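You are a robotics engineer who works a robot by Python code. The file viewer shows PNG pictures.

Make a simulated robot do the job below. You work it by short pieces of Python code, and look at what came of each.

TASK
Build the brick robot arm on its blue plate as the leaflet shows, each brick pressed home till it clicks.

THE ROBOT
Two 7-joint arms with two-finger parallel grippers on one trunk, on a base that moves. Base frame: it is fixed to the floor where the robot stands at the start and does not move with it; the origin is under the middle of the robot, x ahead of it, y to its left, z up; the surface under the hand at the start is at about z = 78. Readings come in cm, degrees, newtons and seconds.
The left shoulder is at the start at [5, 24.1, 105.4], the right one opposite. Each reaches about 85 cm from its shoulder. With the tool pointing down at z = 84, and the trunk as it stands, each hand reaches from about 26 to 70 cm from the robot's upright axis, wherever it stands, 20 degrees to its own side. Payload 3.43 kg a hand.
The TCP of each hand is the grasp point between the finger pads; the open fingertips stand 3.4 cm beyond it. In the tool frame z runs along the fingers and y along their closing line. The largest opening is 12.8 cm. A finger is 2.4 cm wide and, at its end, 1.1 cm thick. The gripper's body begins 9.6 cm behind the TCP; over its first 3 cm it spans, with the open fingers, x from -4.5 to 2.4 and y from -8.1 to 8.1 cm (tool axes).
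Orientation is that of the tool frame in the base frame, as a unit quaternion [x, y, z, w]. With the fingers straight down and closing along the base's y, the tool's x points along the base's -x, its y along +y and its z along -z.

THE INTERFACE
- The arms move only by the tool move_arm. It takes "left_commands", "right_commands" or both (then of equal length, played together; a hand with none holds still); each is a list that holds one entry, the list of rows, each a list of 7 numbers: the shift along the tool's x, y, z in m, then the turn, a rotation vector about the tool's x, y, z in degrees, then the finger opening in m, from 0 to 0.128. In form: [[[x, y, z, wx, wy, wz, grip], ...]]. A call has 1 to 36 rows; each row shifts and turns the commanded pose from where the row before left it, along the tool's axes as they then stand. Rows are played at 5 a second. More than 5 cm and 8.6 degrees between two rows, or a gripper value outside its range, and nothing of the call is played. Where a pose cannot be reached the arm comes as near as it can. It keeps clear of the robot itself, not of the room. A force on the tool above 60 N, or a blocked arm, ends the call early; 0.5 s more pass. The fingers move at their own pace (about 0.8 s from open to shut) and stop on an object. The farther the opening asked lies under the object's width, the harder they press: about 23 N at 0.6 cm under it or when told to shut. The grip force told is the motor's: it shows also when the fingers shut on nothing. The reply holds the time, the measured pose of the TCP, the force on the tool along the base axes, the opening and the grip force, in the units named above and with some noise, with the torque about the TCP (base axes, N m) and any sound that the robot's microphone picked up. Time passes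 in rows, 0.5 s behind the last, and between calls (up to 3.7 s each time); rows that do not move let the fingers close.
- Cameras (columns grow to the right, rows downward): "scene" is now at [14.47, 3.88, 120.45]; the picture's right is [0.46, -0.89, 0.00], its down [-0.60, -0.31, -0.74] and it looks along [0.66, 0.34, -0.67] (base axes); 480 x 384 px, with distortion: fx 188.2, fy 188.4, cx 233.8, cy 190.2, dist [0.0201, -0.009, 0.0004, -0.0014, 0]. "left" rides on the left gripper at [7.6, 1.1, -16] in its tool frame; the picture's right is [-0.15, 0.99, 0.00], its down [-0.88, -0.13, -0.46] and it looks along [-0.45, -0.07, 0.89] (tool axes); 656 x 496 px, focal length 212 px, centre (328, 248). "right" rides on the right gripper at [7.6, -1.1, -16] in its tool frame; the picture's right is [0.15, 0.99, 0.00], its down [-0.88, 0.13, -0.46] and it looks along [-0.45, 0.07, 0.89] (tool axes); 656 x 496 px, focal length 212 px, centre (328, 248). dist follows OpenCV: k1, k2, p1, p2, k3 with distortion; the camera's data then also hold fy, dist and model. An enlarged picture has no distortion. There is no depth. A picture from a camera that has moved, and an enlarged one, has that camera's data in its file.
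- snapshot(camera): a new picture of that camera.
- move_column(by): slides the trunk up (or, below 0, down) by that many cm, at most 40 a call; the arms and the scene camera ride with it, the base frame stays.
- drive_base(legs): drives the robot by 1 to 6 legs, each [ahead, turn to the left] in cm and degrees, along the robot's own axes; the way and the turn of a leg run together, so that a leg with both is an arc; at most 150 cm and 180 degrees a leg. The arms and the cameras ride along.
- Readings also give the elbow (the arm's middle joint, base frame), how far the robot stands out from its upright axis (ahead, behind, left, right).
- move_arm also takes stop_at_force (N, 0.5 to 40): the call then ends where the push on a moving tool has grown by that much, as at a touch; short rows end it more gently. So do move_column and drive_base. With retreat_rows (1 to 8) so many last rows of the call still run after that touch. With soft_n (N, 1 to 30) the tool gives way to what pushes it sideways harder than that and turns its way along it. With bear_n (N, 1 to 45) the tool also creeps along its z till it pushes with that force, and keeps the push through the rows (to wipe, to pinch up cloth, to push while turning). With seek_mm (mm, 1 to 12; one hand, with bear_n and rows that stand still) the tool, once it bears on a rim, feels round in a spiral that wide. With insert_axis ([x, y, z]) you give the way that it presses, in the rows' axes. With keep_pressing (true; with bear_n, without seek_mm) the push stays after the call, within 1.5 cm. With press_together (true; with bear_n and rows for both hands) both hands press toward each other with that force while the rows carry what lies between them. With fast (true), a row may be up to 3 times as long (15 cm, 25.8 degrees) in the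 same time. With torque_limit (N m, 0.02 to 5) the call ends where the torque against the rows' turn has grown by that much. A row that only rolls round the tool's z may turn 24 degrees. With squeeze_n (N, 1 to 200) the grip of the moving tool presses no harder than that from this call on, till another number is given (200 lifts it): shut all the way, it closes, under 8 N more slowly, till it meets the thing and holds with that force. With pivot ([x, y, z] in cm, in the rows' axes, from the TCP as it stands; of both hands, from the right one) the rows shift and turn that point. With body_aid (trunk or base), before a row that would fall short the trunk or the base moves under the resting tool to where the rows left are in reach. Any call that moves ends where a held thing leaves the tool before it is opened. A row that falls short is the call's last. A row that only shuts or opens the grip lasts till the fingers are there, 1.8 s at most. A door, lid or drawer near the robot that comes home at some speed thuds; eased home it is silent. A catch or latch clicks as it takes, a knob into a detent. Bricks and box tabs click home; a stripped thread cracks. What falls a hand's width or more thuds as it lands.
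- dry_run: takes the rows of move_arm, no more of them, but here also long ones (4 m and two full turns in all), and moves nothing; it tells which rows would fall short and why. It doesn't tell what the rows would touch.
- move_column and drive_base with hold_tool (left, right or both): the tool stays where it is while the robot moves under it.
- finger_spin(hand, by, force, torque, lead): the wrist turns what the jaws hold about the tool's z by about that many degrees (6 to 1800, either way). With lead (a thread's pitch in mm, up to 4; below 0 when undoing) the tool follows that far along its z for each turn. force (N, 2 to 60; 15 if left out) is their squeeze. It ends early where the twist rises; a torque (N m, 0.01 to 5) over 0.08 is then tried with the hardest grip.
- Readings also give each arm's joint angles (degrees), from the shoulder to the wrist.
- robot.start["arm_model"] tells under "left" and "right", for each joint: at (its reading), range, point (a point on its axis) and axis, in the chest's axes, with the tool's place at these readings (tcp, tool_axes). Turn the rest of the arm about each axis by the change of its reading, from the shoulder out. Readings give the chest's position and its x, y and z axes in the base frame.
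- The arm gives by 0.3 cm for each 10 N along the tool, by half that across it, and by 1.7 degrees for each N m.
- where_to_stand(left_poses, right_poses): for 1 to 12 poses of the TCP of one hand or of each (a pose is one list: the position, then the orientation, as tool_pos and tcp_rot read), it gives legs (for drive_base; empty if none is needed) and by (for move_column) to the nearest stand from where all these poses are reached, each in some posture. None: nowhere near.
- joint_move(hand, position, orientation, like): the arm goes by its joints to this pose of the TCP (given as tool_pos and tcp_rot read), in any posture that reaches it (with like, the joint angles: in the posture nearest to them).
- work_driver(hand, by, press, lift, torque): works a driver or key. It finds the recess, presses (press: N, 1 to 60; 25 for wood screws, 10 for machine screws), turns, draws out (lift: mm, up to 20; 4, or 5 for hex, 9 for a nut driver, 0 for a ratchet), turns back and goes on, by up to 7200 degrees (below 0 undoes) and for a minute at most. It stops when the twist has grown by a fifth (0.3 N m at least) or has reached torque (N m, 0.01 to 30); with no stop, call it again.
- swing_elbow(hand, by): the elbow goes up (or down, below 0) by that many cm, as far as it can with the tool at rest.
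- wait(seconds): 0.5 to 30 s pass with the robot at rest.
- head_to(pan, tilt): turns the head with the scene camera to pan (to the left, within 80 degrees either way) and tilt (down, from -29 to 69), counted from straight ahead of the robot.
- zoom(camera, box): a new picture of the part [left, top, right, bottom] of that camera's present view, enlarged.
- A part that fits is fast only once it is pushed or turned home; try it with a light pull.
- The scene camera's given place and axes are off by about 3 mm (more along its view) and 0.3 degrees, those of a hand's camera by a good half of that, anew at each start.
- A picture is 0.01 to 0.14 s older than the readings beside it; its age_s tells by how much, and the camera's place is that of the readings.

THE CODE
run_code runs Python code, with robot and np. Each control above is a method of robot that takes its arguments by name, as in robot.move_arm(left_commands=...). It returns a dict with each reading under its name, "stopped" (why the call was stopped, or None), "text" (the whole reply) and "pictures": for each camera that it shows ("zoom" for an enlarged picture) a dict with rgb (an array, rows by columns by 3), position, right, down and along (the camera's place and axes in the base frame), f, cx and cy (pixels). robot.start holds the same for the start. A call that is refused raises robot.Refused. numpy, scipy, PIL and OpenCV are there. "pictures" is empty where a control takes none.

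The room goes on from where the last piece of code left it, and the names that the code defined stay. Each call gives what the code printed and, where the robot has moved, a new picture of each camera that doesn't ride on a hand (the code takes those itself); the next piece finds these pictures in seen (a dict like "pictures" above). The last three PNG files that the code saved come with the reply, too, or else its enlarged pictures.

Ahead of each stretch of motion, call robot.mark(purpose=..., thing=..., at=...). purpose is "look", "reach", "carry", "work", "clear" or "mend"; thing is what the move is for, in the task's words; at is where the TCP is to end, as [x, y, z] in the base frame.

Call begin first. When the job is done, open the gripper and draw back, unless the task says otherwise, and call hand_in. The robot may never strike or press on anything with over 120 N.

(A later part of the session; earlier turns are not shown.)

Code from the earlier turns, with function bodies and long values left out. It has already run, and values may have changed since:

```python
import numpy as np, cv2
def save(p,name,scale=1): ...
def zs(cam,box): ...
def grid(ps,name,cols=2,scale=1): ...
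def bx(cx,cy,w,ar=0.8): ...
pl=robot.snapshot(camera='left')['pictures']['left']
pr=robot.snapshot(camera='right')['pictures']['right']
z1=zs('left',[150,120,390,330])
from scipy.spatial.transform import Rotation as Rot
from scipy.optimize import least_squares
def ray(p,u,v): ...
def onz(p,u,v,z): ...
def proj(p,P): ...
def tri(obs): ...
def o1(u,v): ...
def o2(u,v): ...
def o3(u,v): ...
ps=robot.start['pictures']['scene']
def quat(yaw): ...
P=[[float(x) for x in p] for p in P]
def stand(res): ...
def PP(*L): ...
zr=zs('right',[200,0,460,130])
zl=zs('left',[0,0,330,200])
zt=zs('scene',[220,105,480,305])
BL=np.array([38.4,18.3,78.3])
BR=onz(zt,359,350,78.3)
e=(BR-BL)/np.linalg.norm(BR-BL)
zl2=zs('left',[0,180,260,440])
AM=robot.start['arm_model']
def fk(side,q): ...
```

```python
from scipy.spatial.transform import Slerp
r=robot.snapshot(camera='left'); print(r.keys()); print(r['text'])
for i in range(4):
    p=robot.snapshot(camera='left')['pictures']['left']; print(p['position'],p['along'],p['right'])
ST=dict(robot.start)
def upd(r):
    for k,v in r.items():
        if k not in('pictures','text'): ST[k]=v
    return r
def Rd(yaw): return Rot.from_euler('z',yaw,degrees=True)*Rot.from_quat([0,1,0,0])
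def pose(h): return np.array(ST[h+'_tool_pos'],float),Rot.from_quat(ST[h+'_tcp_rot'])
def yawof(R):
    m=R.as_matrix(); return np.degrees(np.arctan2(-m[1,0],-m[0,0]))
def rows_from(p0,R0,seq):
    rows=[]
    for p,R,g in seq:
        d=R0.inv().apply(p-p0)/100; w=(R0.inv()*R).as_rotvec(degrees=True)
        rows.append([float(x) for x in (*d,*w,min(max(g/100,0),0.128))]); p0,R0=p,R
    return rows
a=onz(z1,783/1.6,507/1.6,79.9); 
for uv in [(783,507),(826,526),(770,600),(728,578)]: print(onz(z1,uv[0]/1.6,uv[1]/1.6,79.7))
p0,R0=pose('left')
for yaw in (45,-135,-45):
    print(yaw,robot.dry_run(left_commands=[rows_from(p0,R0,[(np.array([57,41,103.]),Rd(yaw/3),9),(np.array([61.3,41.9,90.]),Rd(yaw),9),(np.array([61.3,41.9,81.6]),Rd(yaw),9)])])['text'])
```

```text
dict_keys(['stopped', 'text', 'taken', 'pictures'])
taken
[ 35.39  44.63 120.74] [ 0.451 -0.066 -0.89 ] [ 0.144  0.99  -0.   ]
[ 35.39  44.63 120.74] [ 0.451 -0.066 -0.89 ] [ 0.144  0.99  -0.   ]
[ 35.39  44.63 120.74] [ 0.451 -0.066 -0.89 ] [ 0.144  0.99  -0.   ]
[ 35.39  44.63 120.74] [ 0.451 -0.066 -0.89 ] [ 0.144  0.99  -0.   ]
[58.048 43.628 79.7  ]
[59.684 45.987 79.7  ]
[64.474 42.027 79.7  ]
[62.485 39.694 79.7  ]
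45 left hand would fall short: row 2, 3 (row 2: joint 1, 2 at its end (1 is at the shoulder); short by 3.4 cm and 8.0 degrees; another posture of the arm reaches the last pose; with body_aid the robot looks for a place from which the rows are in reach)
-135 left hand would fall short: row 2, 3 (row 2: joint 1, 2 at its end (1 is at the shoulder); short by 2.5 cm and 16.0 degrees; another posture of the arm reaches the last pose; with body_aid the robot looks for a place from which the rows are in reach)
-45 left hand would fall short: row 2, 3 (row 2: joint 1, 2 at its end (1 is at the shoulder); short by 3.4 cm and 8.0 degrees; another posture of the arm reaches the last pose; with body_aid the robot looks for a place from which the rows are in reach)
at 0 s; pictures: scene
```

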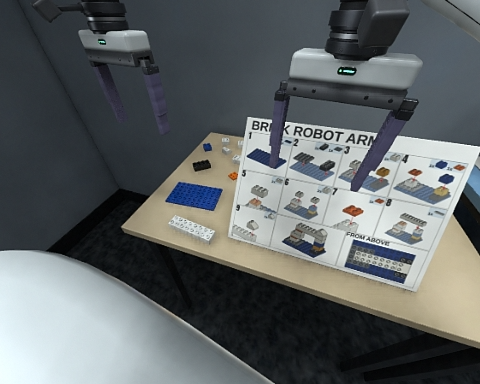

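```python
def ik(side,pos,R,q0,w=0.002):
    lo,hi=np.array(AM[side]['range']).T
    Rm=R.as_matrix()
    def f(q):
        p,Rq,_=fk(side,q)
        return np.r_[p-pos,Rot.from_matrix(Rq@Rm.T).as_rotvec(degrees=True)*0.5,w*(q-q0)]
    s=least_squares(f,np.clip(q0,lo+1,hi-1),bounds=(lo,hi))
    return s.x,np.linalg.norm(s.fun[:6])
def tochest(stand,zc,pos,R):
    Rb=Rot.from_euler('z',stand[2],degrees=True)
    return Rb.inv().apply(np.array(pos)-np.array([stand[0],stand[1],zc])),Rb.inv()*R
for L in [[(68,-2,81.3,-90)],[(68,-2,81.3,-90),(47,35,83,-76)],[(68,-2,81.3,-90),(47,35,83,-76),(83,40,81.3,-76)],[(80,-15,81.3,-90)],[(80,-25,81.3,-90)],[(69,17,81.3,-76),(47,35,83,-76),(83,40,81.3,-76),(36,28,81.3,-90)]]:
    print(L,'L',stand(robot.where_to_stand(left_poses=PP(*L))),'R',stand(robot.where_to_stand(right_poses=PP(*L))))
for z in (105,112,120):
  for d in (25,30,40,50,57):
    q,e=ik('left',np.array([5+d*0.95,24.1-d*0.3,104.9-23.6-z]),Rd(0),np.array([60,30,-60,80,90,-90,0.]))
    print(z,d,q.round(0),round(e,2),fk('left',q)[2][3].round(0))
```

```text
[(68, -2, 81.3, -90)] L (array([ 15.1, -15.2,   0. ]), 0.0) R (array([15.1, 14.8,  0. ]), 0.0)
[(68, -2, 81.3, -90), (47, 35, 83, -76)] L (array([ 15.1, -15.2,   0. ]), 0.0) R (array([15.1, 14.8, 15. ]), 0.0)
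[(68, -2, 81.3, -90), (47, 35, 83, -76), (83, 40, 81.3, -76)] L (array([ 15.1,  -0.2, -60. ]), -10.0) R (array([15.1,  7.3, 90. ]), -10.0)
[(80, -15, 81.3, -90)] L (array([ 15.1, -22.7, -30. ]), 0.0) R (array([15.1, -0.2, 30. ]), 0.0)
[(80, -25, 81.3, -90)] L (array([ 15.1, -15.2, -60. ]), 0.0) R (array([15.1, -0.2, 30. ]), 0.0)
[(69, 17, 81.3, -76), (47, 35, 83, -76), (83, 40, 81.3, -76), (36, 28, 81.3, -90)] L (array([ 30.1,  74.8, -90. ]), 10.0) R (array([37.5, 82.3,  0. ]), 0.0)
105 25 [  62.   45.  -61.  139.   83. -110.   88.] 0.0 [ 26.  45. -10.]
105 30 [  63.   40.  -62.  129.   80. -110.   82.] 0.0 [ 28.  43. -10.]
105 40 [  68.   30.  -63.  106.   75. -109.   69.] 0.0 [ 31.  38. -10.]
105 50 [  75.   18.  -67.   78.   72. -105.   55.] 0.0 [34. 32. -7.]
105 57 [ 81.   6. -70.  51.  71. -99.  42.] 0.0 [36. 25. -4.]
112 25 [  46.   45.  -62.  137.   66. -107.   81.] 0.0 [ 22.  45. -15.]
112 30 [  51.   40.  -62.  127.   66. -107.   76.] 0.0 [ 25.  43. -15.]
112 40 [  59.   30.  -65.  105.   66. -104.   66.] 0.0 [ 29.  38. -13.]
112 50 [ 68.  18. -69.  77.  66. -98.  53.] 0.0 [ 33.  32. -11.]
112 57 [ 75.   5. -72.  49.  68. -92.  41.] 0.0 [35. 25. -7.]
120 25 [ 34.  45. -65. 131.  50. -99.  73.] 0.0 [ 19.  45. -19.]
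120 30 [ 40.  40. -65. 121.  53. -99.  70.] 0.0 [ 22.  43. -19.]
120 40 [ 51.  29. -67.  99.  57. -96.  61.] 0.0 [ 27.  38. -17.]
120 50 [ 61.  16. -71.  71.  61. -90.  50.] 0.0 [ 32.  31. -14.]
120 57 [ 69.   2. -75.  39.  66. -83.  36.] 0.0 [ 34.  23. -11.]
at 0 s; pictures: scene
```

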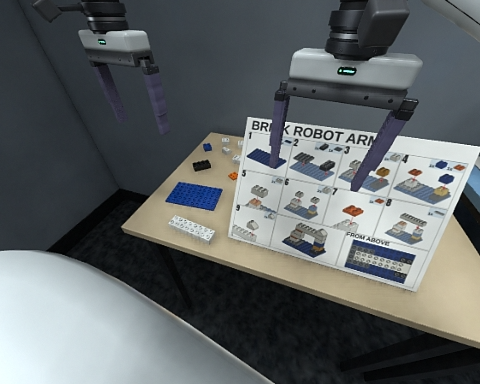

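```python
robot.mark(purpose='reach',thing='bricks behind the leaflet',at=[42.9,43.6,119.8])
r=upd(robot.move_column(by=15)); print(r['text'])
pl2=robot.snapshot(camera='left')['pictures']['left']; pr2=robot.snapshot(camera='right')['pictures']['right']
save(pl2,'a.png',1.5); save(pr2,'b.png',1.5)
z4=zs('left',[130,200,400,370]); save(z4,'c.png',1.8)
```

```text
time_s: 2.4
left_tool_pos: [42.82, 43.61, 119.57]
left_tcp_rot: [-0.001, 1.0, -0.001, 0.0]
left_wrist_force: [-0.8, -0.4, -0.3]
left_moment: [-0.01, -0.02, -0.01]
left_width: 12.79
left_gripper_force: 0.0
left_joint angles: [-21.4, 126.6, 31.8, 83.3, 123.2, -98.5, 12.8]
left_elbow: [13.74, 48.39, 137.39]
right_tool_pos: [43.83, 3.74, 118.5]
right_tcp_rot: [0.0, 1.0, 0.0, -0.001]
right_wrist_force: [-0.5, -1.1, 0.2]
right_moment: [0.0, 0.02, 0.02]
right_width: 12.77
right_gripper_force: 0.0
right_joint angles: [105.1, -1.0, -68.1, 68.8, 97.2, -115.2, 74.4]
right_elbow: [34.91, -21.64, 129.2]
trunk travel left (down, up): [-37.5, 2.6]
robot x, y, heading: [0.07, -0.24, -0.0]
stands out: [48.4, 28.0, 55.3, 29.7]
chest position: [0.04, 0.07, 120.39]
chest axes: [[1.0, 0.0, -0.0002], [0.0, 1.0, -0.0001], [0.0002, 0.0001, 1.0]]
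head pan, tilt: [27.4, 42.4]
at 2 s; pictures: scene, a.png, b.png, c.png
```

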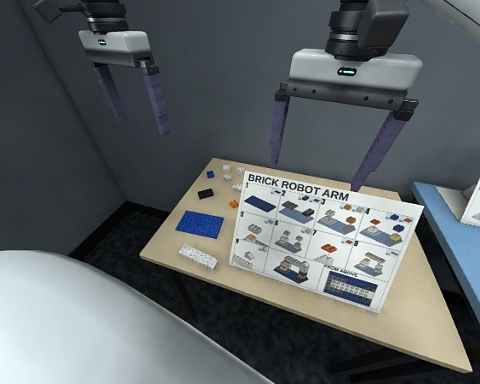

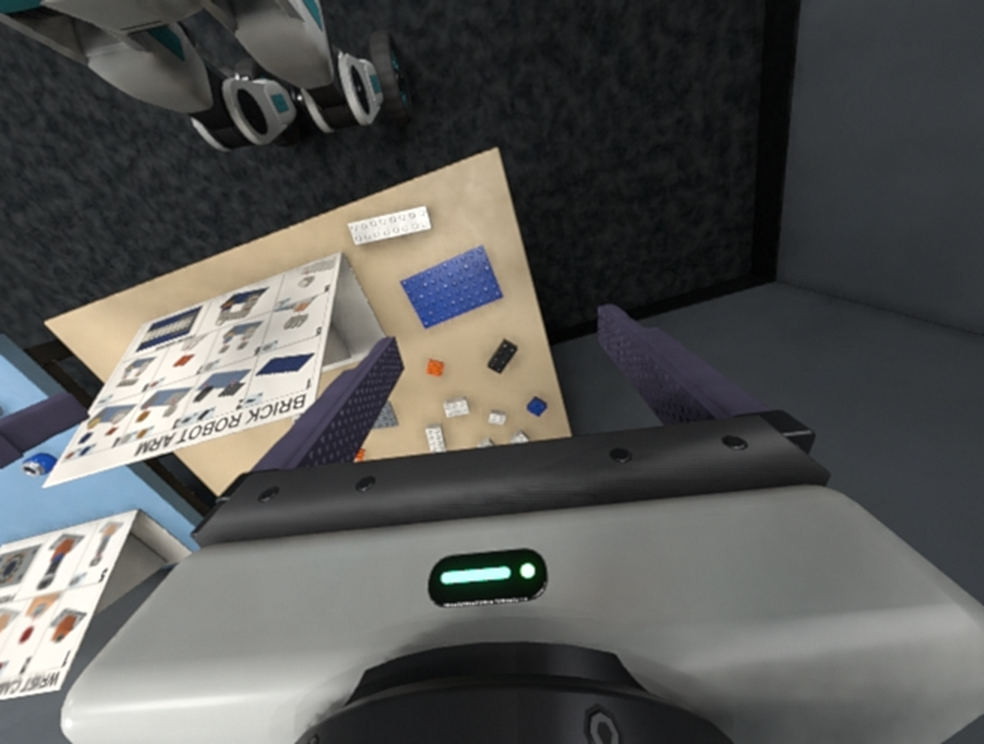

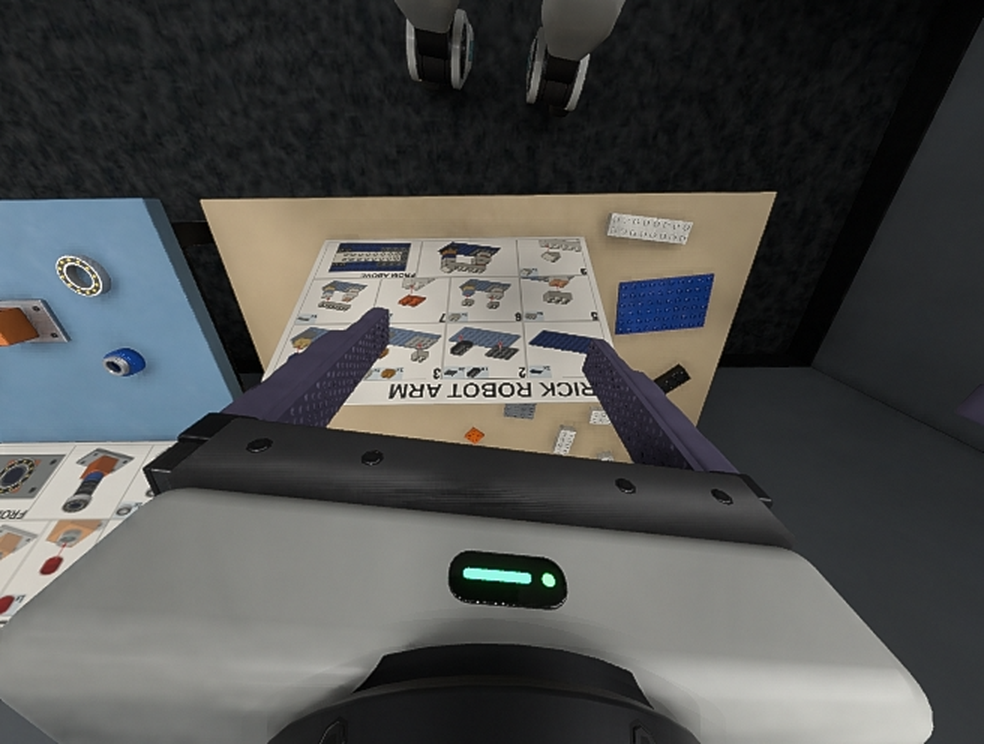

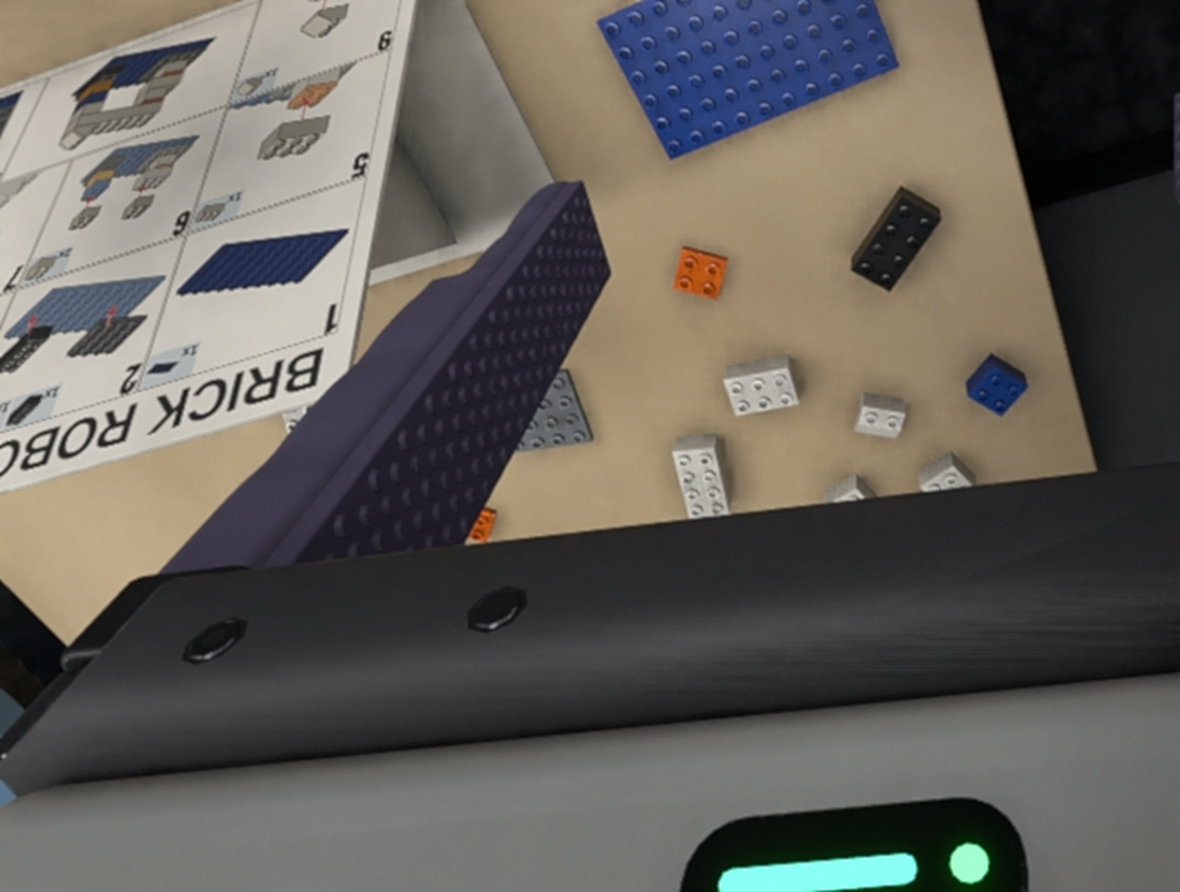

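```python
z5=zs('scene',[190,140,300,228]); save(z5,'a.png',2)
z6=zs('scene',[290,140,430,252]); save(z6,'b.png',2)
z7=zs('right',[200,230,440,330]); save(z7,'c.png',1.8)
print('orange2',onz(pr2,474/1.5,435/1.5,78.5),'gray',onz(pr2,519/1.5,410/1.5,78.5),'w24',onz(pr2,566/1.5,440/1.5,79.8))
for n,uv in dict(wall_a=(780,283),wall_b=(800,0),wall_c=(555,345)).items(): print(n,onz(pl2,uv[0]/1.5,uv[1]/1.5,8))
for n,uv in dict(c1=(497,148),c2=(46,322)).items(): print(n,onz(pl2,uv[0]/1.5,uv[1]/1.5,77.8))
ps2=seen['scene']
for n,uv in dict(fl=(213,158),fr=(397,192),nr=(472,372),nl=(139,256)).items(): print(n,onz(ps2,*uv,77.8))
```

```text
orange2 [80.507  5.169 78.5  ] gray [72.619 13.728 78.5  ] w24 [77.914 24.938 79.8  ]
wall_a [ 77.535 153.228   8.   ]
wall_b [ -3.921 138.18    8.   ]
wall_c [90.984 63.966  8.   ]
c1 [27.32  46.545 77.8  ]
c2 [ 41.788 -41.402  77.8  ]
fl [88.837 55.546 77.8  ]
fr [103.115 -32.293  77.8  ]
nr [ 41.925 -41.666  77.8  ]
nl [28.021 45.771 77.8  ]
at 2 s; pictures: a.png, b.png, c.png
```

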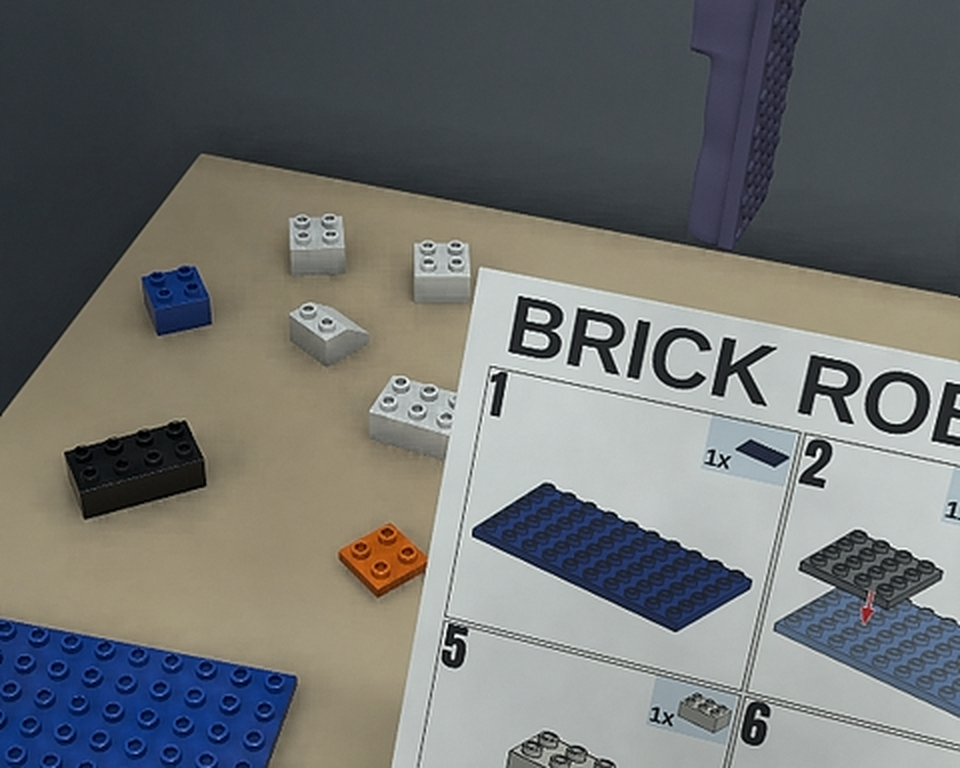

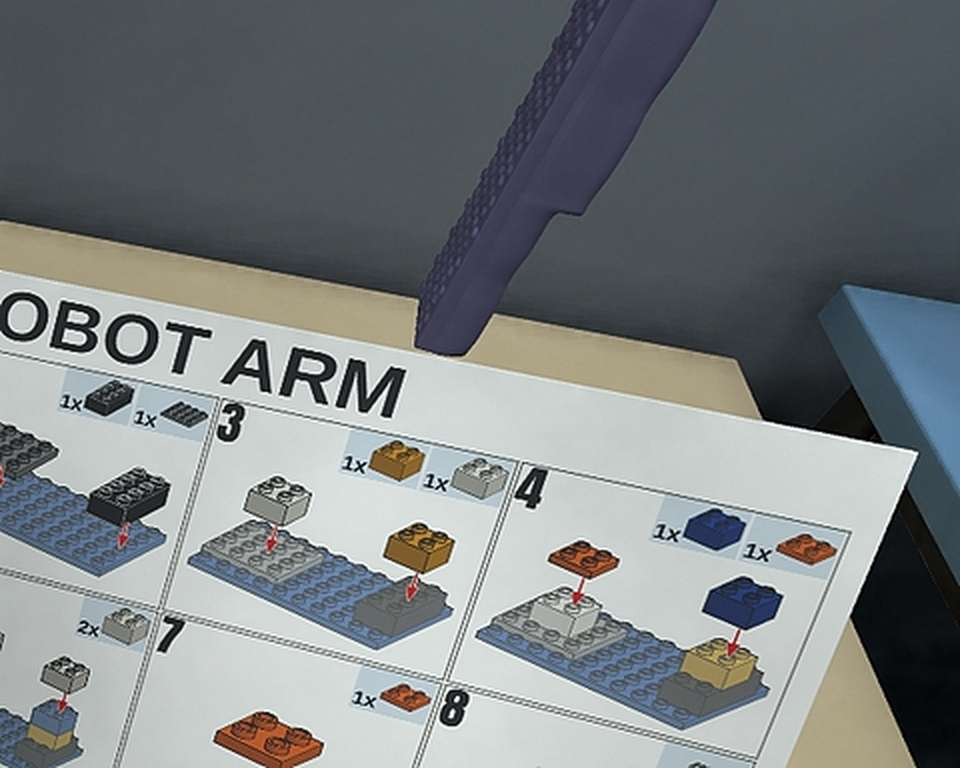

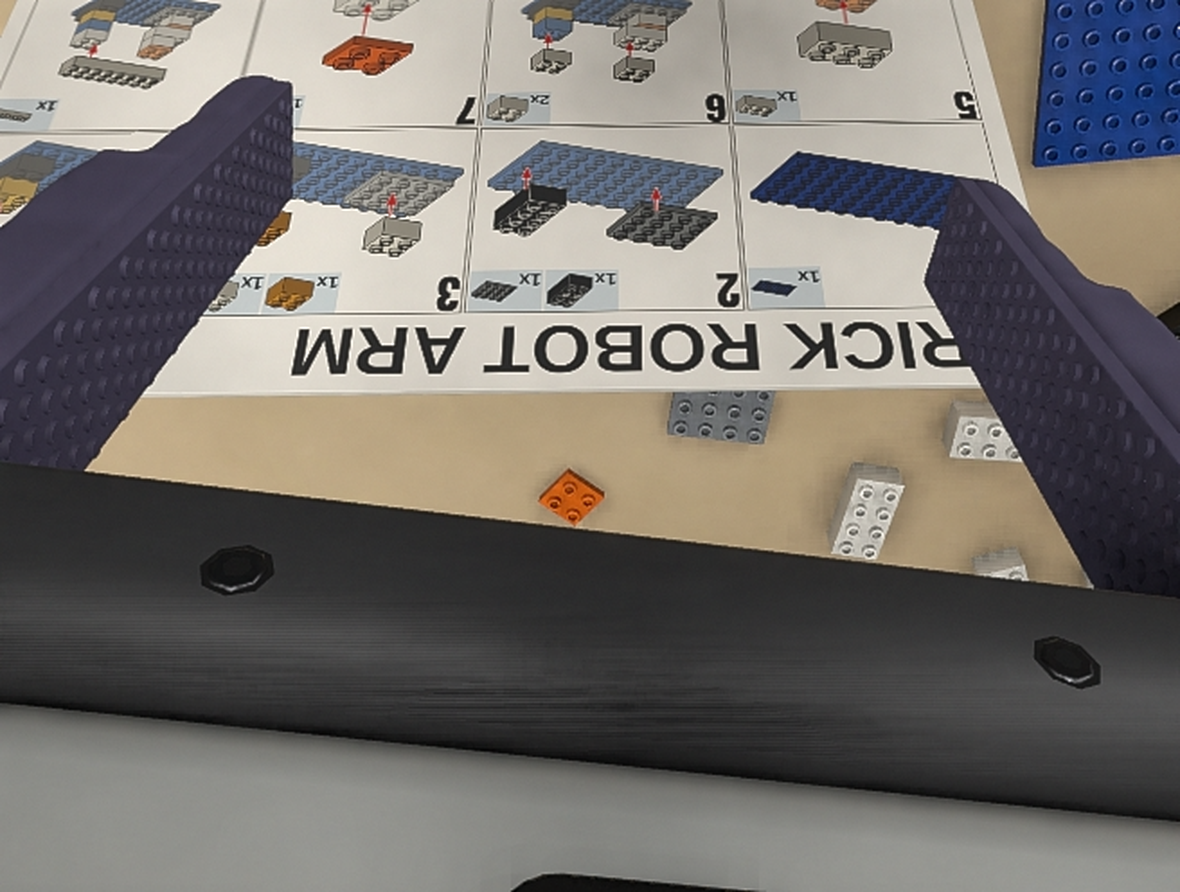

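```python
base=[(45.8,41.6,83,-76),(48.5,30.8,90,-76),(82.5,43.4,81.3,0),(83.3,36,81.3,0),(80.5,5.2,81.3,0),(68,-2,81.3,0),(72,14,81.3,0)]
for L in [base,base+[(88,15,81.3,0)],base[:4],base[2:],base[2:]+[(88,15,81.3,0)],[(80.5,5.2,81.3,0)],[(88,15,81.3,0)],[(90,5,81.3,0)],[(83.3,36,81.3,0)],[(78,36,81.3,0)],[(76,10,81.3,0)]]:
    print(L,'\n   L',stand(robot.where_to_stand(left_poses=PP(*L))))
zl=zs('left',[0,0,290,130]); zr=zs('right',[240,0,440,90])
im=zl['rgb'].copy()
for z,col in ((78,(255,0,0)),(70,(0,255,0))):
  for x in (5,10,15):
    for y in (-20,-10,0,10,20):
        u,v=proj(zl,[x,y,z])[0]; cv2.circle(im,(int(u),int(v)),2,col,-1); cv2.putText(im,f'{x},{y}',(int(u)+2,int(v)),0,0.3,col)
grid([im],'a.png',1,1.8); save(zr,'b.png',1.5)
```

```text
[(45.8, 41.6, 83, -76), (48.5, 30.8, 90, -76), (82.5, 43.4, 81.3, 0), (83.3, 36, 81.3, 0), (80.5, 5.2, 81.3, 0), (68, -2, 81.3, 0), (72, 14, 81.3, 0)] 
   L (array([ 15.1,  -0.2, -60. ]), -20.0)
[(45.8, 41.6, 83, -76), (48.5, 30.8, 90, -76), (82.5, 43.4, 81.3, 0), (83.3, 36, 81.3, 0), (80.5, 5.2, 81.3, 0), (68, -2, 81.3, 0), (72, 14, 81.3, 0), (88, 15, 81.3, 0)] 
   L (array([ 15.1,  -0.2, -60. ]), -20.0)
[(45.8, 41.6, 83, -76), (48.5, 30.8, 90, -76), (82.5, 43.4, 81.3, 0), (83.3, 36, 81.3, 0)] 
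   L (array([ 15.1,  -0.2, -60. ]), -20.0)
[(82.5, 43.4, 81.3, 0), (83.3, 36, 81.3, 0), (80.5, 5.2, 81.3, 0), (68, -2, 81.3, 0), (72, 14, 81.3, 0)] 
   L (array([ 15.1,  -0.2, -60. ]), -20.0)
[(82.5, 43.4, 81.3, 0), (83.3, 36, 81.3, 0), (80.5, 5.2, 81.3, 0), (68, -2, 81.3, 0), (72, 14, 81.3, 0), (88, 15, 81.3, 0)] 
   L (array([ 15.1,  -0.2, -60. ]), -20.0)
[(80.5, 5.2, 81.3, 0)] 
   L (array([ 15.1,  -7.7, -30. ]), -10.0)
[(88, 15, 81.3, 0)] 
   L (array([ 15.1,  -0.2, -60. ]), -20.0)
[(90, 5, 81.3, 0)] 
   L (array([ 15.1,  -0.2, -60. ]), -20.0)
[(83.3, 36, 81.3, 0)] 
   L (array([ 15.1,  -0.2, -60. ]), -20.0)
[(78, 36, 81.3, 0)] 
   L (array([ 15.1,  -0.2, -60. ]), -20.0)
[(76, 10, 81.3, 0)] 
   L (array([ 15.1,  -7.7, -30. ]), 0.0)
at 2 s; pictures: scene, a.png, b.png
```

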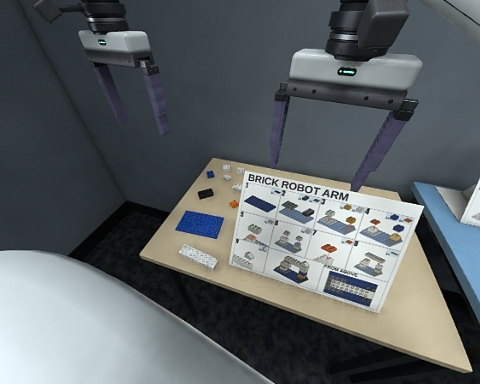

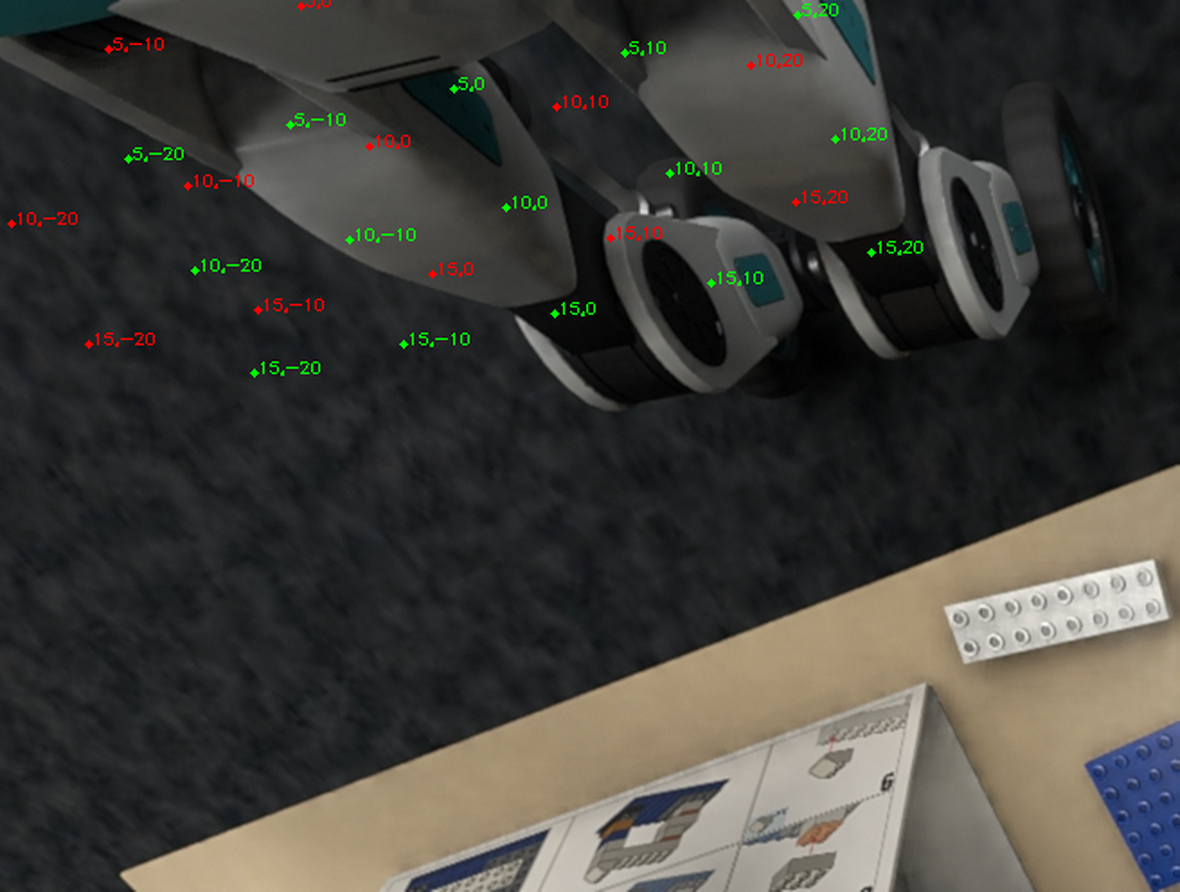

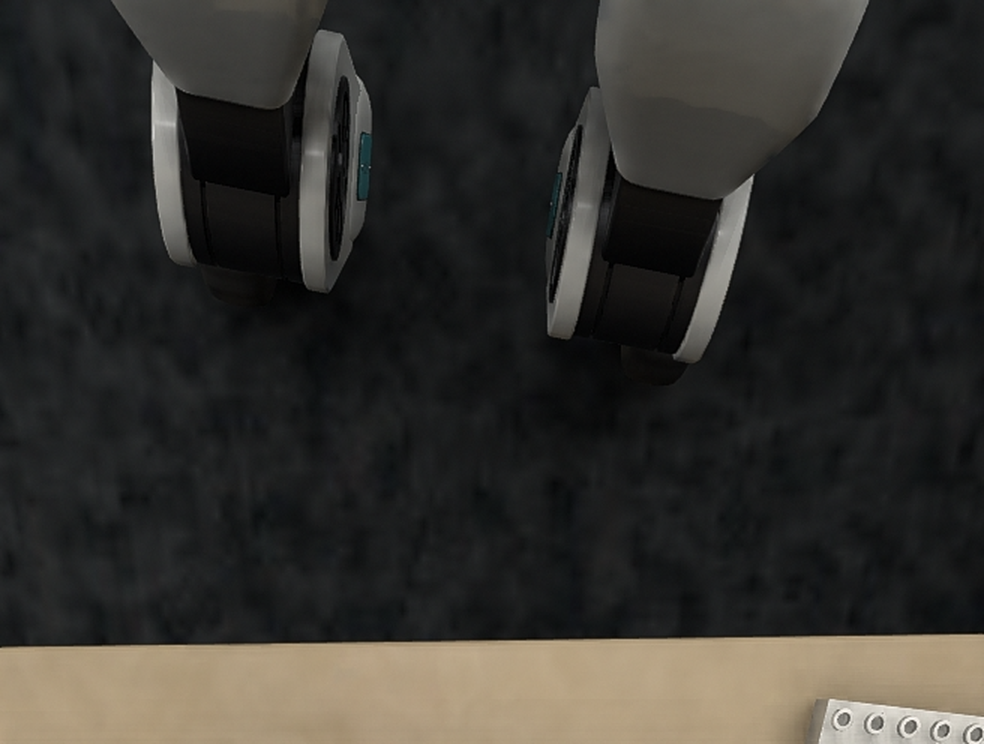

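```python
LT=[np.array([52.7,20.3,104.7]),np.array([59.6,-21,104.7])]; LB=[np.array([38.4,18.3,78]),np.array([45.2,-23,78])]
LEAF=np.array([ (LB[0]*(1-a)+LB[1]*a)*(1-b)+(LT[0]*(1-a)+LT[1]*a)*b for a in np.linspace(0,1,43) for b in np.linspace(0,1,31)])
def segd(A,B,P):
    t=np.clip((P-A)@(B-A)/((B-A)@(B-A)),0,1); return np.linalg.norm(A+t[:,None]*(B-A)-P,axis=1).min()
def armpts(side,q,stand,zc):
    p,R,pts=fk(side,q); Rb=Rot.from_euler('z',stand[2],degrees=True)
    return Rb.apply(np.vstack([pts[[1,3,5]],p]))+[stand[0],stand[1],zc]
def clear(side,q,stand,zc):
    W=armpts(side,q,stand,zc); return min(segd(W[i],W[i+1],LEAF) for i in range(3)),W[1]
def ikj3(side,pos,R,j3,q0):
    lo,hi=np.array(AM[side]['range']).T; Rm=R.as_matrix(); idx=[0,1,3,4,5,6]
    def f(x):
        q=np.insert(x,2,j3); p,Rq,_=fk(side,q)
        return np.r_[p-pos,Rot.from_matrix(Rq@Rm.T).as_rotvec(degrees=True)*0.5]
    s=least_squares(f,np.clip(q0,lo+1,hi-1)[idx],bounds=(lo[idx],hi[idx]),max_nfev=40)
    return np.insert(s.x,2,j3),np.linalg.norm(s.fun)
T=dict(pL=(45.8,41.6,83,-76),pR=(48.5,30.8,83,-76),pRh=(48.5,30.8,94,-76),black=(61.3,42.8,81.5,-45),gray=(72,14,81.3,-76),wA=(82.5,43.4,81.5,-60),wD=(68,-2,81.5,-80),o2=(80.5,5.2,81.3,-40))
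for S in [(16,4,-20),(14,22,-25)]:
  print(S)
  for n,(x,y,z,a) in T.items():
    pc,Rc=tochest(S,120.4,(x,y,z),Rd(a)); out=[]
    q=np.array([40,40,-60,100,60,-90,60.])
    for j3 in (-50,-80,-110,-140):
        q,e=ikj3('left',pc,Rc,j3,q); c,el=clear('left',q,S,120.4)
        print('  ',n,q.round(0),'err %.1f clr %.1f'%(e,c),el.round(0))
```

```text
(16, 4, -20)
   pL [-33. 133. -50. 134.  -7.  -9.  67.] err 0.0 clr 22.0 [ 48.  43. 137.]
   pL [ 22. 117. -80. 134.  67. -34. -23.] err 0.0 clr 22.0 [ 35.  53. 132.]
   pL [  66.  119. -110.  134.   67.  -53.  -35.] err 0.0 clr 22.1 [ 27.  56. 125.]
   pL [ 128.  144. -140.  134.   50.  -96.  -54.] err 2.2 clr 20.0 [ 18.  49. 104.]
   pR [  7. 100. -50. 140.  60. -56.  -2.] err 0.0 clr 11.0 [ 40.  54. 124.]
   pR [ 39.  98. -80. 140.  60. -60.  -5.] err 0.0 clr 11.0 [ 39.  54. 122.]
   pR [  71.   98. -110.  140.   60.  -64.   -7.] err 0.0 clr 11.0 [ 37.  55. 121.]
   pR [ 105.  102. -140.  140.   59.  -70.  -11.] err 0.0 clr 11.0 [ 35.  55. 118.]
   pRh [ 32. 112. -50. 144.  91. -66. -17.] err 1.6 clr 11.2 [ 35.  54. 130.]
   pRh [ 69. 106. -80. 144.  87. -80. -18.] err 1.6 clr 11.2 [ 34.  56. 123.]
   pRh [ 104.  107. -110.  144.   84.  -90.  -18.] err 1.6 clr 11.2 [ 33.  56. 118.]
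   pRh [ 144.  118. -140.  144.   79. -109.  -21.] err 1.6 clr 11.2 [ 32.  54. 109.]
   black [ 13.  98. -50. 106.  88. -53. -13.] err 0.0 clr 24.1 [ 40.  54. 123.]
   black [ 47.  96. -80. 106.  85. -57. -13.] err 0.0 clr 24.1 [ 39.  54. 122.]
   black [  80.   96. -110.  106.   82.  -61.  -14.] err 0.0 clr 24.1 [ 38.  55. 120.]
   black [ 115.  100. -140.  106.   78.  -67.  -15.] err 0.0 clr 24.1 [ 37.  55. 117.]
   gray [ 45.  41. -50.  87.  57. -94. -23.] err 0.0 clr 10.6 [ 52.  37. 104.]
   gray [ 64.  48. -80.  87.  73. -80. -17.] err 0.0 clr 12.8 [ 55.  38. 111.]
   gray [  84.   46. -110.   87.   87.  -66.  -14.] err 0.0 clr 14.6 [ 57.  37. 117.]
   gray [ 102.   37. -140.   87.  106.  -49.  -16.] err 0.0 clr 16.1 [ 59.  33. 124.]
   wA [ 55.  54. -50.  40.  69. -81. -59.] err 0.0 clr 19.9 [ 53.  42. 110.]
   wA [ 67.  57. -80.  40.  89. -74. -58.] err 0.0 clr 21.0 [ 54.  42. 113.]
   wA [  79.   56. -110.   40.  109.  -67.  -59.] err 0.0 clr 21.5 [ 55.  42. 116.]
   wA [  90.   52. -140.   40.  132.  -60.  -64.] err 0.0 clr 21.6 [ 56.  40. 119.]
   wD [  47.   16.  -50.   78.   44. -101.  -17.] err 0.0 clr 3.4 [ 53.  24. 101.]
   wD [ 65.  24. -80.  78.  68. -85.  -7.] err 0.0 clr 7.4 [ 58.  26. 108.]
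   wD [  84.   22. -110.   78.   89.  -67.   -3.] err 0.0 clr 11.0 [ 60.  24. 117.]
   wD [ 101.   11. -140.   78.  117.  -48.   -8.] err 0.0 clr 11.1 [ 59.  19. 125.]
   o2 [ 59.  18. -50.  48.  49. -90.  -0.] err 0.0 clr 4.4 [ 57.  23. 106.]
   o2 [ 70.  22. -80.  48.  75. -80.   5.] err 0.0 clr 8.9 [ 58.  25. 111.]
   o2 [  82.   21. -110.   48.  100.  -68.    6.] err 0.0 clr 12.5 [ 60.  24. 116.]
   o2 [  92.   15. -140.   48.  129.  -57.    0.] err 0.0 clr 15.5 [ 60.  21. 120.]
(14, 22, -25)
   pL [  9.  88. -50. 144.  55. -69.  11.] err 0.6 clr 22.0 [ 43.  69. 118.]
   pL [ 39.  89. -80. 144.  55. -68.  11.] err 0.6 clr 22.0 [ 44.  69. 118.]
   pL [  69.   88. -110.  144.   55.  -68.   12.] err 0.6 clr 22.0 [ 44.  69. 119.]
   pL [  98.   88. -140.  144.   55.  -67.   12.] err 0.6 clr 22.0 [ 44.  69. 119.]
   pR [ 22.  56. -50. 136.  52. -98.  14.] err 0.0 clr 11.0 [ 47.  61. 104.]
   pR [ 49.  62. -80. 136.  58. -85.  23.] err 0.0 clr 11.0 [ 51.  61. 110.]
   pR [  77.   61. -110.  136.   62.  -74.   29.] err 0.0 clr 11.0 [ 54.  59. 116.]
   pR [ 103.   51. -140.  136.   65.  -57.   38.] err 0.0 clr 11.0 [ 57.  54. 124.]
   pRh [  46.   59.  -50.  144.   77. -107.   24.] err 0.0 clr 11.0 [ 52.  60. 109.]
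   pRh [ 74.  65. -80. 144.  82. -93.  27.] err 0.0 clr 11.0 [ 53.  60. 117.]
   pRh [ 102.   64. -110.  144.   85.  -80.   28.] err 0.0 clr 11.0 [ 54.  60. 123.]
   pRh [ 129.   54. -140.  144.   90.  -63.   29.] err 0.0 clr 11.0 [ 53.  57. 131.]
   black [ 26.  78. -50. 115.  70. -74.  16.] err 0.0 clr 24.1 [ 46.  67. 114.]
   black [ 53.  80. -80. 115.  72. -69.  18.] err 0.0 clr 24.1 [ 47.  67. 116.]
   black [  80.   80. -110.  115.   75.  -64.   19.] err 0.0 clr 24.1 [ 48.  66. 119.]
   black [ 107.   76. -140.  115.   78.  -58.   21.] err 0.0 clr 24.1 [ 49.  65. 121.]
   gray [ 53.  18. -50.  65.  47. -95. -19.] err 0.0 clr 12.0 [ 55.  38. 103.]
   gray [ 68.  24. -80.  65.  71. -82. -11.] err 0.0 clr 14.2 [ 58.  40. 110.]
   gray [  84.   23. -110.   65.   94.  -67.   -9.] err 0.0 clr 15.4 [ 59.  39. 116.]
   gray [  97.   14. -140.   65.  123.  -52.  -15.] err 0.0 clr 15.9 [ 59.  34. 123.]
   wA [ 53.  48. -50.  55.  65. -85. -36.] err 0.0 clr 31.2 [ 55.  54. 108.]
   wA [ 67.  52. -80.  55.  83. -76. -33.] err 0.0 clr 32.2 [ 56.  55. 113.]
   wA [  82.   52. -110.   55.  102.  -66.  -33.] err 0.0 clr 32.5 [ 57.  54. 117.]
   wA [  95.   46. -140.   55.  124.  -56.  -38.] err 0.0 clr 32.1 [ 58.  51. 121.]
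   wD [ 67. -15. -50.  20.  40. -83. -25.] err 0.0 clr 4.3 [ 50.  21. 110.]
   wD [ 72. -13. -80.  20.  71. -79. -22.] err 0.0 clr 5.5 [ 51.  22. 112.]
   wD [  78.  -13. -110.   20.  102.  -73.  -22.] err 0.0 clr 6.6 [ 51.  22. 113.]
   wD [  82.  -16. -140.   20.  134.  -68.  -24.] err 0.0 clr 7.2 [ 51.  21. 115.]
   o2 [ 73.  -7. -50.   8.  46. -74.  -2.] err 3.2 clr 8.3 [ 53.  24. 113.]
   o2 [ 75.  -6. -80.   7.  76. -73.  -1.] err 3.2 clr 8.3 [ 53.  24. 113.]
   o2 [  77.   -6. -110.    7.  106.  -71.   -1.] err 3.2 clr 8.3 [ 53.  24. 113.]
   o2 [  78.   -8. -140.    7.  137.  -69.   -2.] err 3.2 clr 8.3 [ 53.  24. 113.]
at 2 s; pictures: none, as the robot has not moved
```

```python
print(tri([(zr,817/1.5,118/1.5),(zl,888/1.8,110/1.8)]),tri([(zr,725/1.5,198/1.5),(zl,903/1.8,218/1.8)]))
T.update(blue=(74,47.5,81.5,-45),slope=(74.5,38.8,81.5,-76),w28=(36,28,81.5,-90),wB=(83.3,36,81.5,-60))
for S,names in [((14.5,5,-3),'pL pR pRh gray blue wD w28'),((15,-1,-6),'pL pRh blue'),((14.5,5,-30),'wA wB wD o2'),((14.5,5,15),'w28 pRh')]:
  print(S)
  for n in names.split():
    x,y,z,a=T[n]
    pc,Rc=tochest(S,120.4,(x,y,z),Rd(a)); out=[]
    q=np.array([40,40,-60,100,60,-90,60.])
    for j3 in (-70,-100,-130):
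        q,e=ikj3('left',pc,Rc,j3,q); c,el=clear('left',q,S,120.4)
        print('  ',n,q.round(0),'err %.1f clr %.1f'%(e,c),el.round(0))
```

```text
(array([ 5.239, 19.253, 57.222]), [0.97, 0.97]) (array([ 7.866, 16.103, 51.239]), [0.22, 0.22])
(14.5, 5, -3)
   pL [ 41.  88. -70. 126.  71. -68. -31.] err 0.0 clr 22.1 [ 25.  60. 119.]
   pL [  70.   88. -100.  126.   71.  -67.  -31.] err 0.0 clr 22.1 [ 25.  60. 119.]
   pL [ 100.   87. -130.  126.   71.  -65.  -31.] err 0.0 clr 22.1 [ 25.  60. 120.]
   pR [ 46.  67. -70. 126.  64. -83. -15.] err 0.0 clr 11.0 [ 33.  56. 111.]
   pR [  72.   68. -100.  126.   68.  -73.  -10.] err 0.0 clr 11.0 [ 35.  56. 116.]
   pR [  98.   62. -130.  126.   72.  -62.   -6.] err 0.0 clr 11.0 [ 38.  55. 121.]
   pRh [ 66.  71. -70. 133.  83. -93. -12.] err 0.0 clr 11.0 [ 34.  57. 116.]
   pRh [  93.   71. -100.  133.   86.  -84.  -11.] err 0.0 clr 11.0 [ 34.  57. 121.]
   pRh [ 120.   67. -130.  133.   90.  -74.  -11.] err 0.0 clr 11.0 [ 35.  56. 126.]
   gray [ 64.  14. -70.  57.  62. -87. -34.] err 0.0 clr 7.5 [ 49.  33. 108.]
   gray [  78.   15. -100.   57.   87.  -73.  -30.] err 0.0 clr 10.1 [ 51.  33. 114.]
   gray [  91.    9. -130.   57.  116.  -58.  -33.] err 0.0 clr 12.0 [ 52.  30. 120.]
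   blue [ 66.  41. -70.  41.  75. -79. -43.] err 0.0 clr 26.9 [ 45.  46. 111.]
   blue [  77.   42. -100.   41.   98.  -71.  -43.] err 0.0 clr 27.6 [ 46.  47. 115.]
   blue [  88.   38. -130.   41.  122.  -62.  -46.] err 0.0 clr 27.5 [ 47.  45. 118.]
   wD [ 65. -10. -70.  42.  56. -86. -29.] err 0.0 clr 2.5 [ 48.  20. 108.]
   wD [  77.   -9. -100.   42.   87.  -75.  -25.] err 0.0 clr 5.9 [ 50.  21. 113.]
   wD [  87.  -14. -130.   42.  120.  -63.  -28.] err 0.0 clr 7.8 [ 50.  18. 118.]
   w28 [ 27.  68. -70. 144.  46. -85. -13.] err 0.9 clr 10.0 [ 29.  57. 109.]
   w28 [  55.   69. -100.  144.   48.  -77.   -6.] err 0.9 clr 10.0 [ 33.  57. 113.]
   w28 [  83.   64. -130.  144.   49.  -68.    3.] err 0.9 clr 10.0 [ 37.  55. 117.]
(15, -1, -6)
   pL [ 34. 100. -70. 122.  78. -56. -43.] err 0.0 clr 22.1 [ 24.  53. 124.]
   pL [  68.  100. -100.  122.   75.  -62.  -45.] err 0.0 clr 22.1 [ 22.  54. 121.]
   pL [ 103.  103. -130.  122.   72.  -69.  -47.] err 0.0 clr 22.1 [ 21.  53. 118.]
   pRh [ 64.  89. -70. 134.  85. -86. -24.] err 0.0 clr 11.0 [ 28.  53. 120.]
   pRh [  94.   89. -100.  134.   86.  -85.  -24.] err 0.0 clr 11.0 [ 28.  53. 120.]
   pRh [ 123.   88. -130.  134.   86.  -84.  -24.] err 0.0 clr 11.0 [ 28.  53. 121.]
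   blue [ 66.  47. -70.  36.  79. -78. -52.] err 0.0 clr 23.1 [ 45.  42. 112.]
   blue [  76.   48. -100.   36.  101.  -71.  -52.] err 0.0 clr 23.8 [ 46.  42. 115.]
   blue [  86.   45. -130.   36.  126.  -64.  -56.] err 0.0 clr 23.8 [ 47.  41. 117.]
(14.5, 5, -30)
   wA [ 54.  71. -70.  48.  92. -72. -56.] err 0.0 clr 20.8 [ 54.  43. 114.]
   wA [  72.   72. -100.   48.  105.  -67.  -57.] err 0.0 clr 21.3 [ 55.  43. 117.]
   wA [  89.   69. -130.   48.  120.  -61.  -60.] err 0.0 clr 21.5 [ 56.  42. 119.]
   wB [ 57.  68. -70.  55.  86. -74. -45.] err 0.0 clr 19.7 [ 55.  42. 114.]
   wB [  75.   68. -100.   55.  100.  -67.  -45.] err 0.0 clr 20.4 [ 56.  41. 117.]
   wB [  91.   65. -130.   55.  115.  -60.  -48.] err 0.0 clr 20.8 [ 57.  40. 119.]
   wD [ 58.  36. -70.  86.  65. -88.  -4.] err 0.0 clr 7.5 [ 59.  27. 107.]
   wD [  78.   37. -100.   86.   81.  -72.    0.] err 0.0 clr 11.2 [ 61.  26. 115.]
   wD [  97.   30. -130.   86.  100.  -54.    0.] err 0.0 clr 11.4 [ 62.  22. 122.]
   o2 [ 64.  37. -70.  59.  70. -82.  10.] err 0.0 clr 9.1 [ 60.  27. 110.]
   o2 [  78.   38. -100.   59.   91.  -71.   12.] err 0.0 clr 12.7 [ 61.  26. 115.]
   o2 [  92.   33. -130.   59.  114.  -58.    9.] err 0.0 clr 15.7 [ 62.  23. 120.]
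(14.5, 5, 15)
   w28 [ 36.  47. -70. 134.  50. -97. -27.] err 0.0 clr 10.3 [ 21.  54. 103.]
   w28 [  64.   49. -100.  134.   57.  -82.  -16.] err 0.0 clr 10.3 [ 26.  56. 111.]
   w28 [  92.   39. -130.  134.   62.  -62.   -4.] err 0.0 clr 10.3 [ 32.  54. 120.]
   pRh [  68.   42.  -70.  116.   78. -102.  -20.] err 0.0 clr 11.0 [ 30.  54. 112.]
   pRh [  94.   43. -100.  116.   89.  -82.  -18.] err 0.0 clr 11.0 [ 31.  55. 122.]
   pRh [ 119.   34. -130.  116.  103.  -60.  -21.] err 0.0 clr 11.0 [ 32.  51. 132.]
at 2 s; pictures: none, as the robot has not moved
```

```python
def brief(r,h='left'):
    print('t',r['time_s'],'stopped',r['stopped'],'| pos',r[h+'_tool_pos'],'yaw %.2f'%yawof(Rot.from_quat(r[h+'_tcp_rot'])),'rot',r[h+'_tcp_rot'],'F',r[h+'_wrist_force'],'M',r[h+'_moment'],'w',r[h+'_width'],'gf',r[h+'_gripper_force'])
    print('   q',r[h+'_joint angles'],'elbow',r[h+'_elbow'],'base',r['robot x, y, heading'],'chest',r['chest position'])
    known=('time_s','left_','right_','trunk travel','robot x','stands out','chest ','head pan')
    ex=[l for l in r['text'].split('\n') if not l.startswith(known)]
    if ex: print('   >>',' | '.join(ex))
robot.mark(purpose='reach',thing='black 2x4 brick',at=[55.5,52.8,119.6])
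r=upd(robot.drive_base(legs=[[3,30],[11,0],[3,-27]])); brief(r); brief(r,'right')
pl3=robot.snapshot(camera='left')['pictures']['left']; pr3=robot.snapshot(camera='right')['pictures']['right']
save(pl3,'a.png',1.5); save(pr3,'b.png',1.5)
```

```text
t 6.6 stopped None | pos [55.77, 53.0, 119.57] yaw 3.09 rot [-0.027, 1.0, 0.0, 0.0] F [0.5, 0.1, -0.5] M [-0.01, -0.03, -0.01] w 12.79 gf 0.0
   q [-21.5, 126.7, 31.8, 83.1, 123.2, -98.5, 12.7] elbow [26.41, 55.84, 138.16] base [15.41, 7.18, 3.0] chest [15.29, 7.25, 120.35]
t 6.6 stopped None | pos [59.02, 13.36, 118.61] yaw 2.98 rot [-0.026, 1.0, -0.001, 0.0] F [-0.5, 0.6, -0.4] M [-0.03, 0.02, 0.01] w 12.77 gf 0.1
   q [105.2, -1.2, -68.0, 68.6, 97.2, -115.3, 74.4] elbow [51.06, -12.71, 129.21] base [15.41, 7.18, 3.0] chest [15.29, 7.25, 120.35]
at 7 s; pictures: scene, a.png, b.png
```

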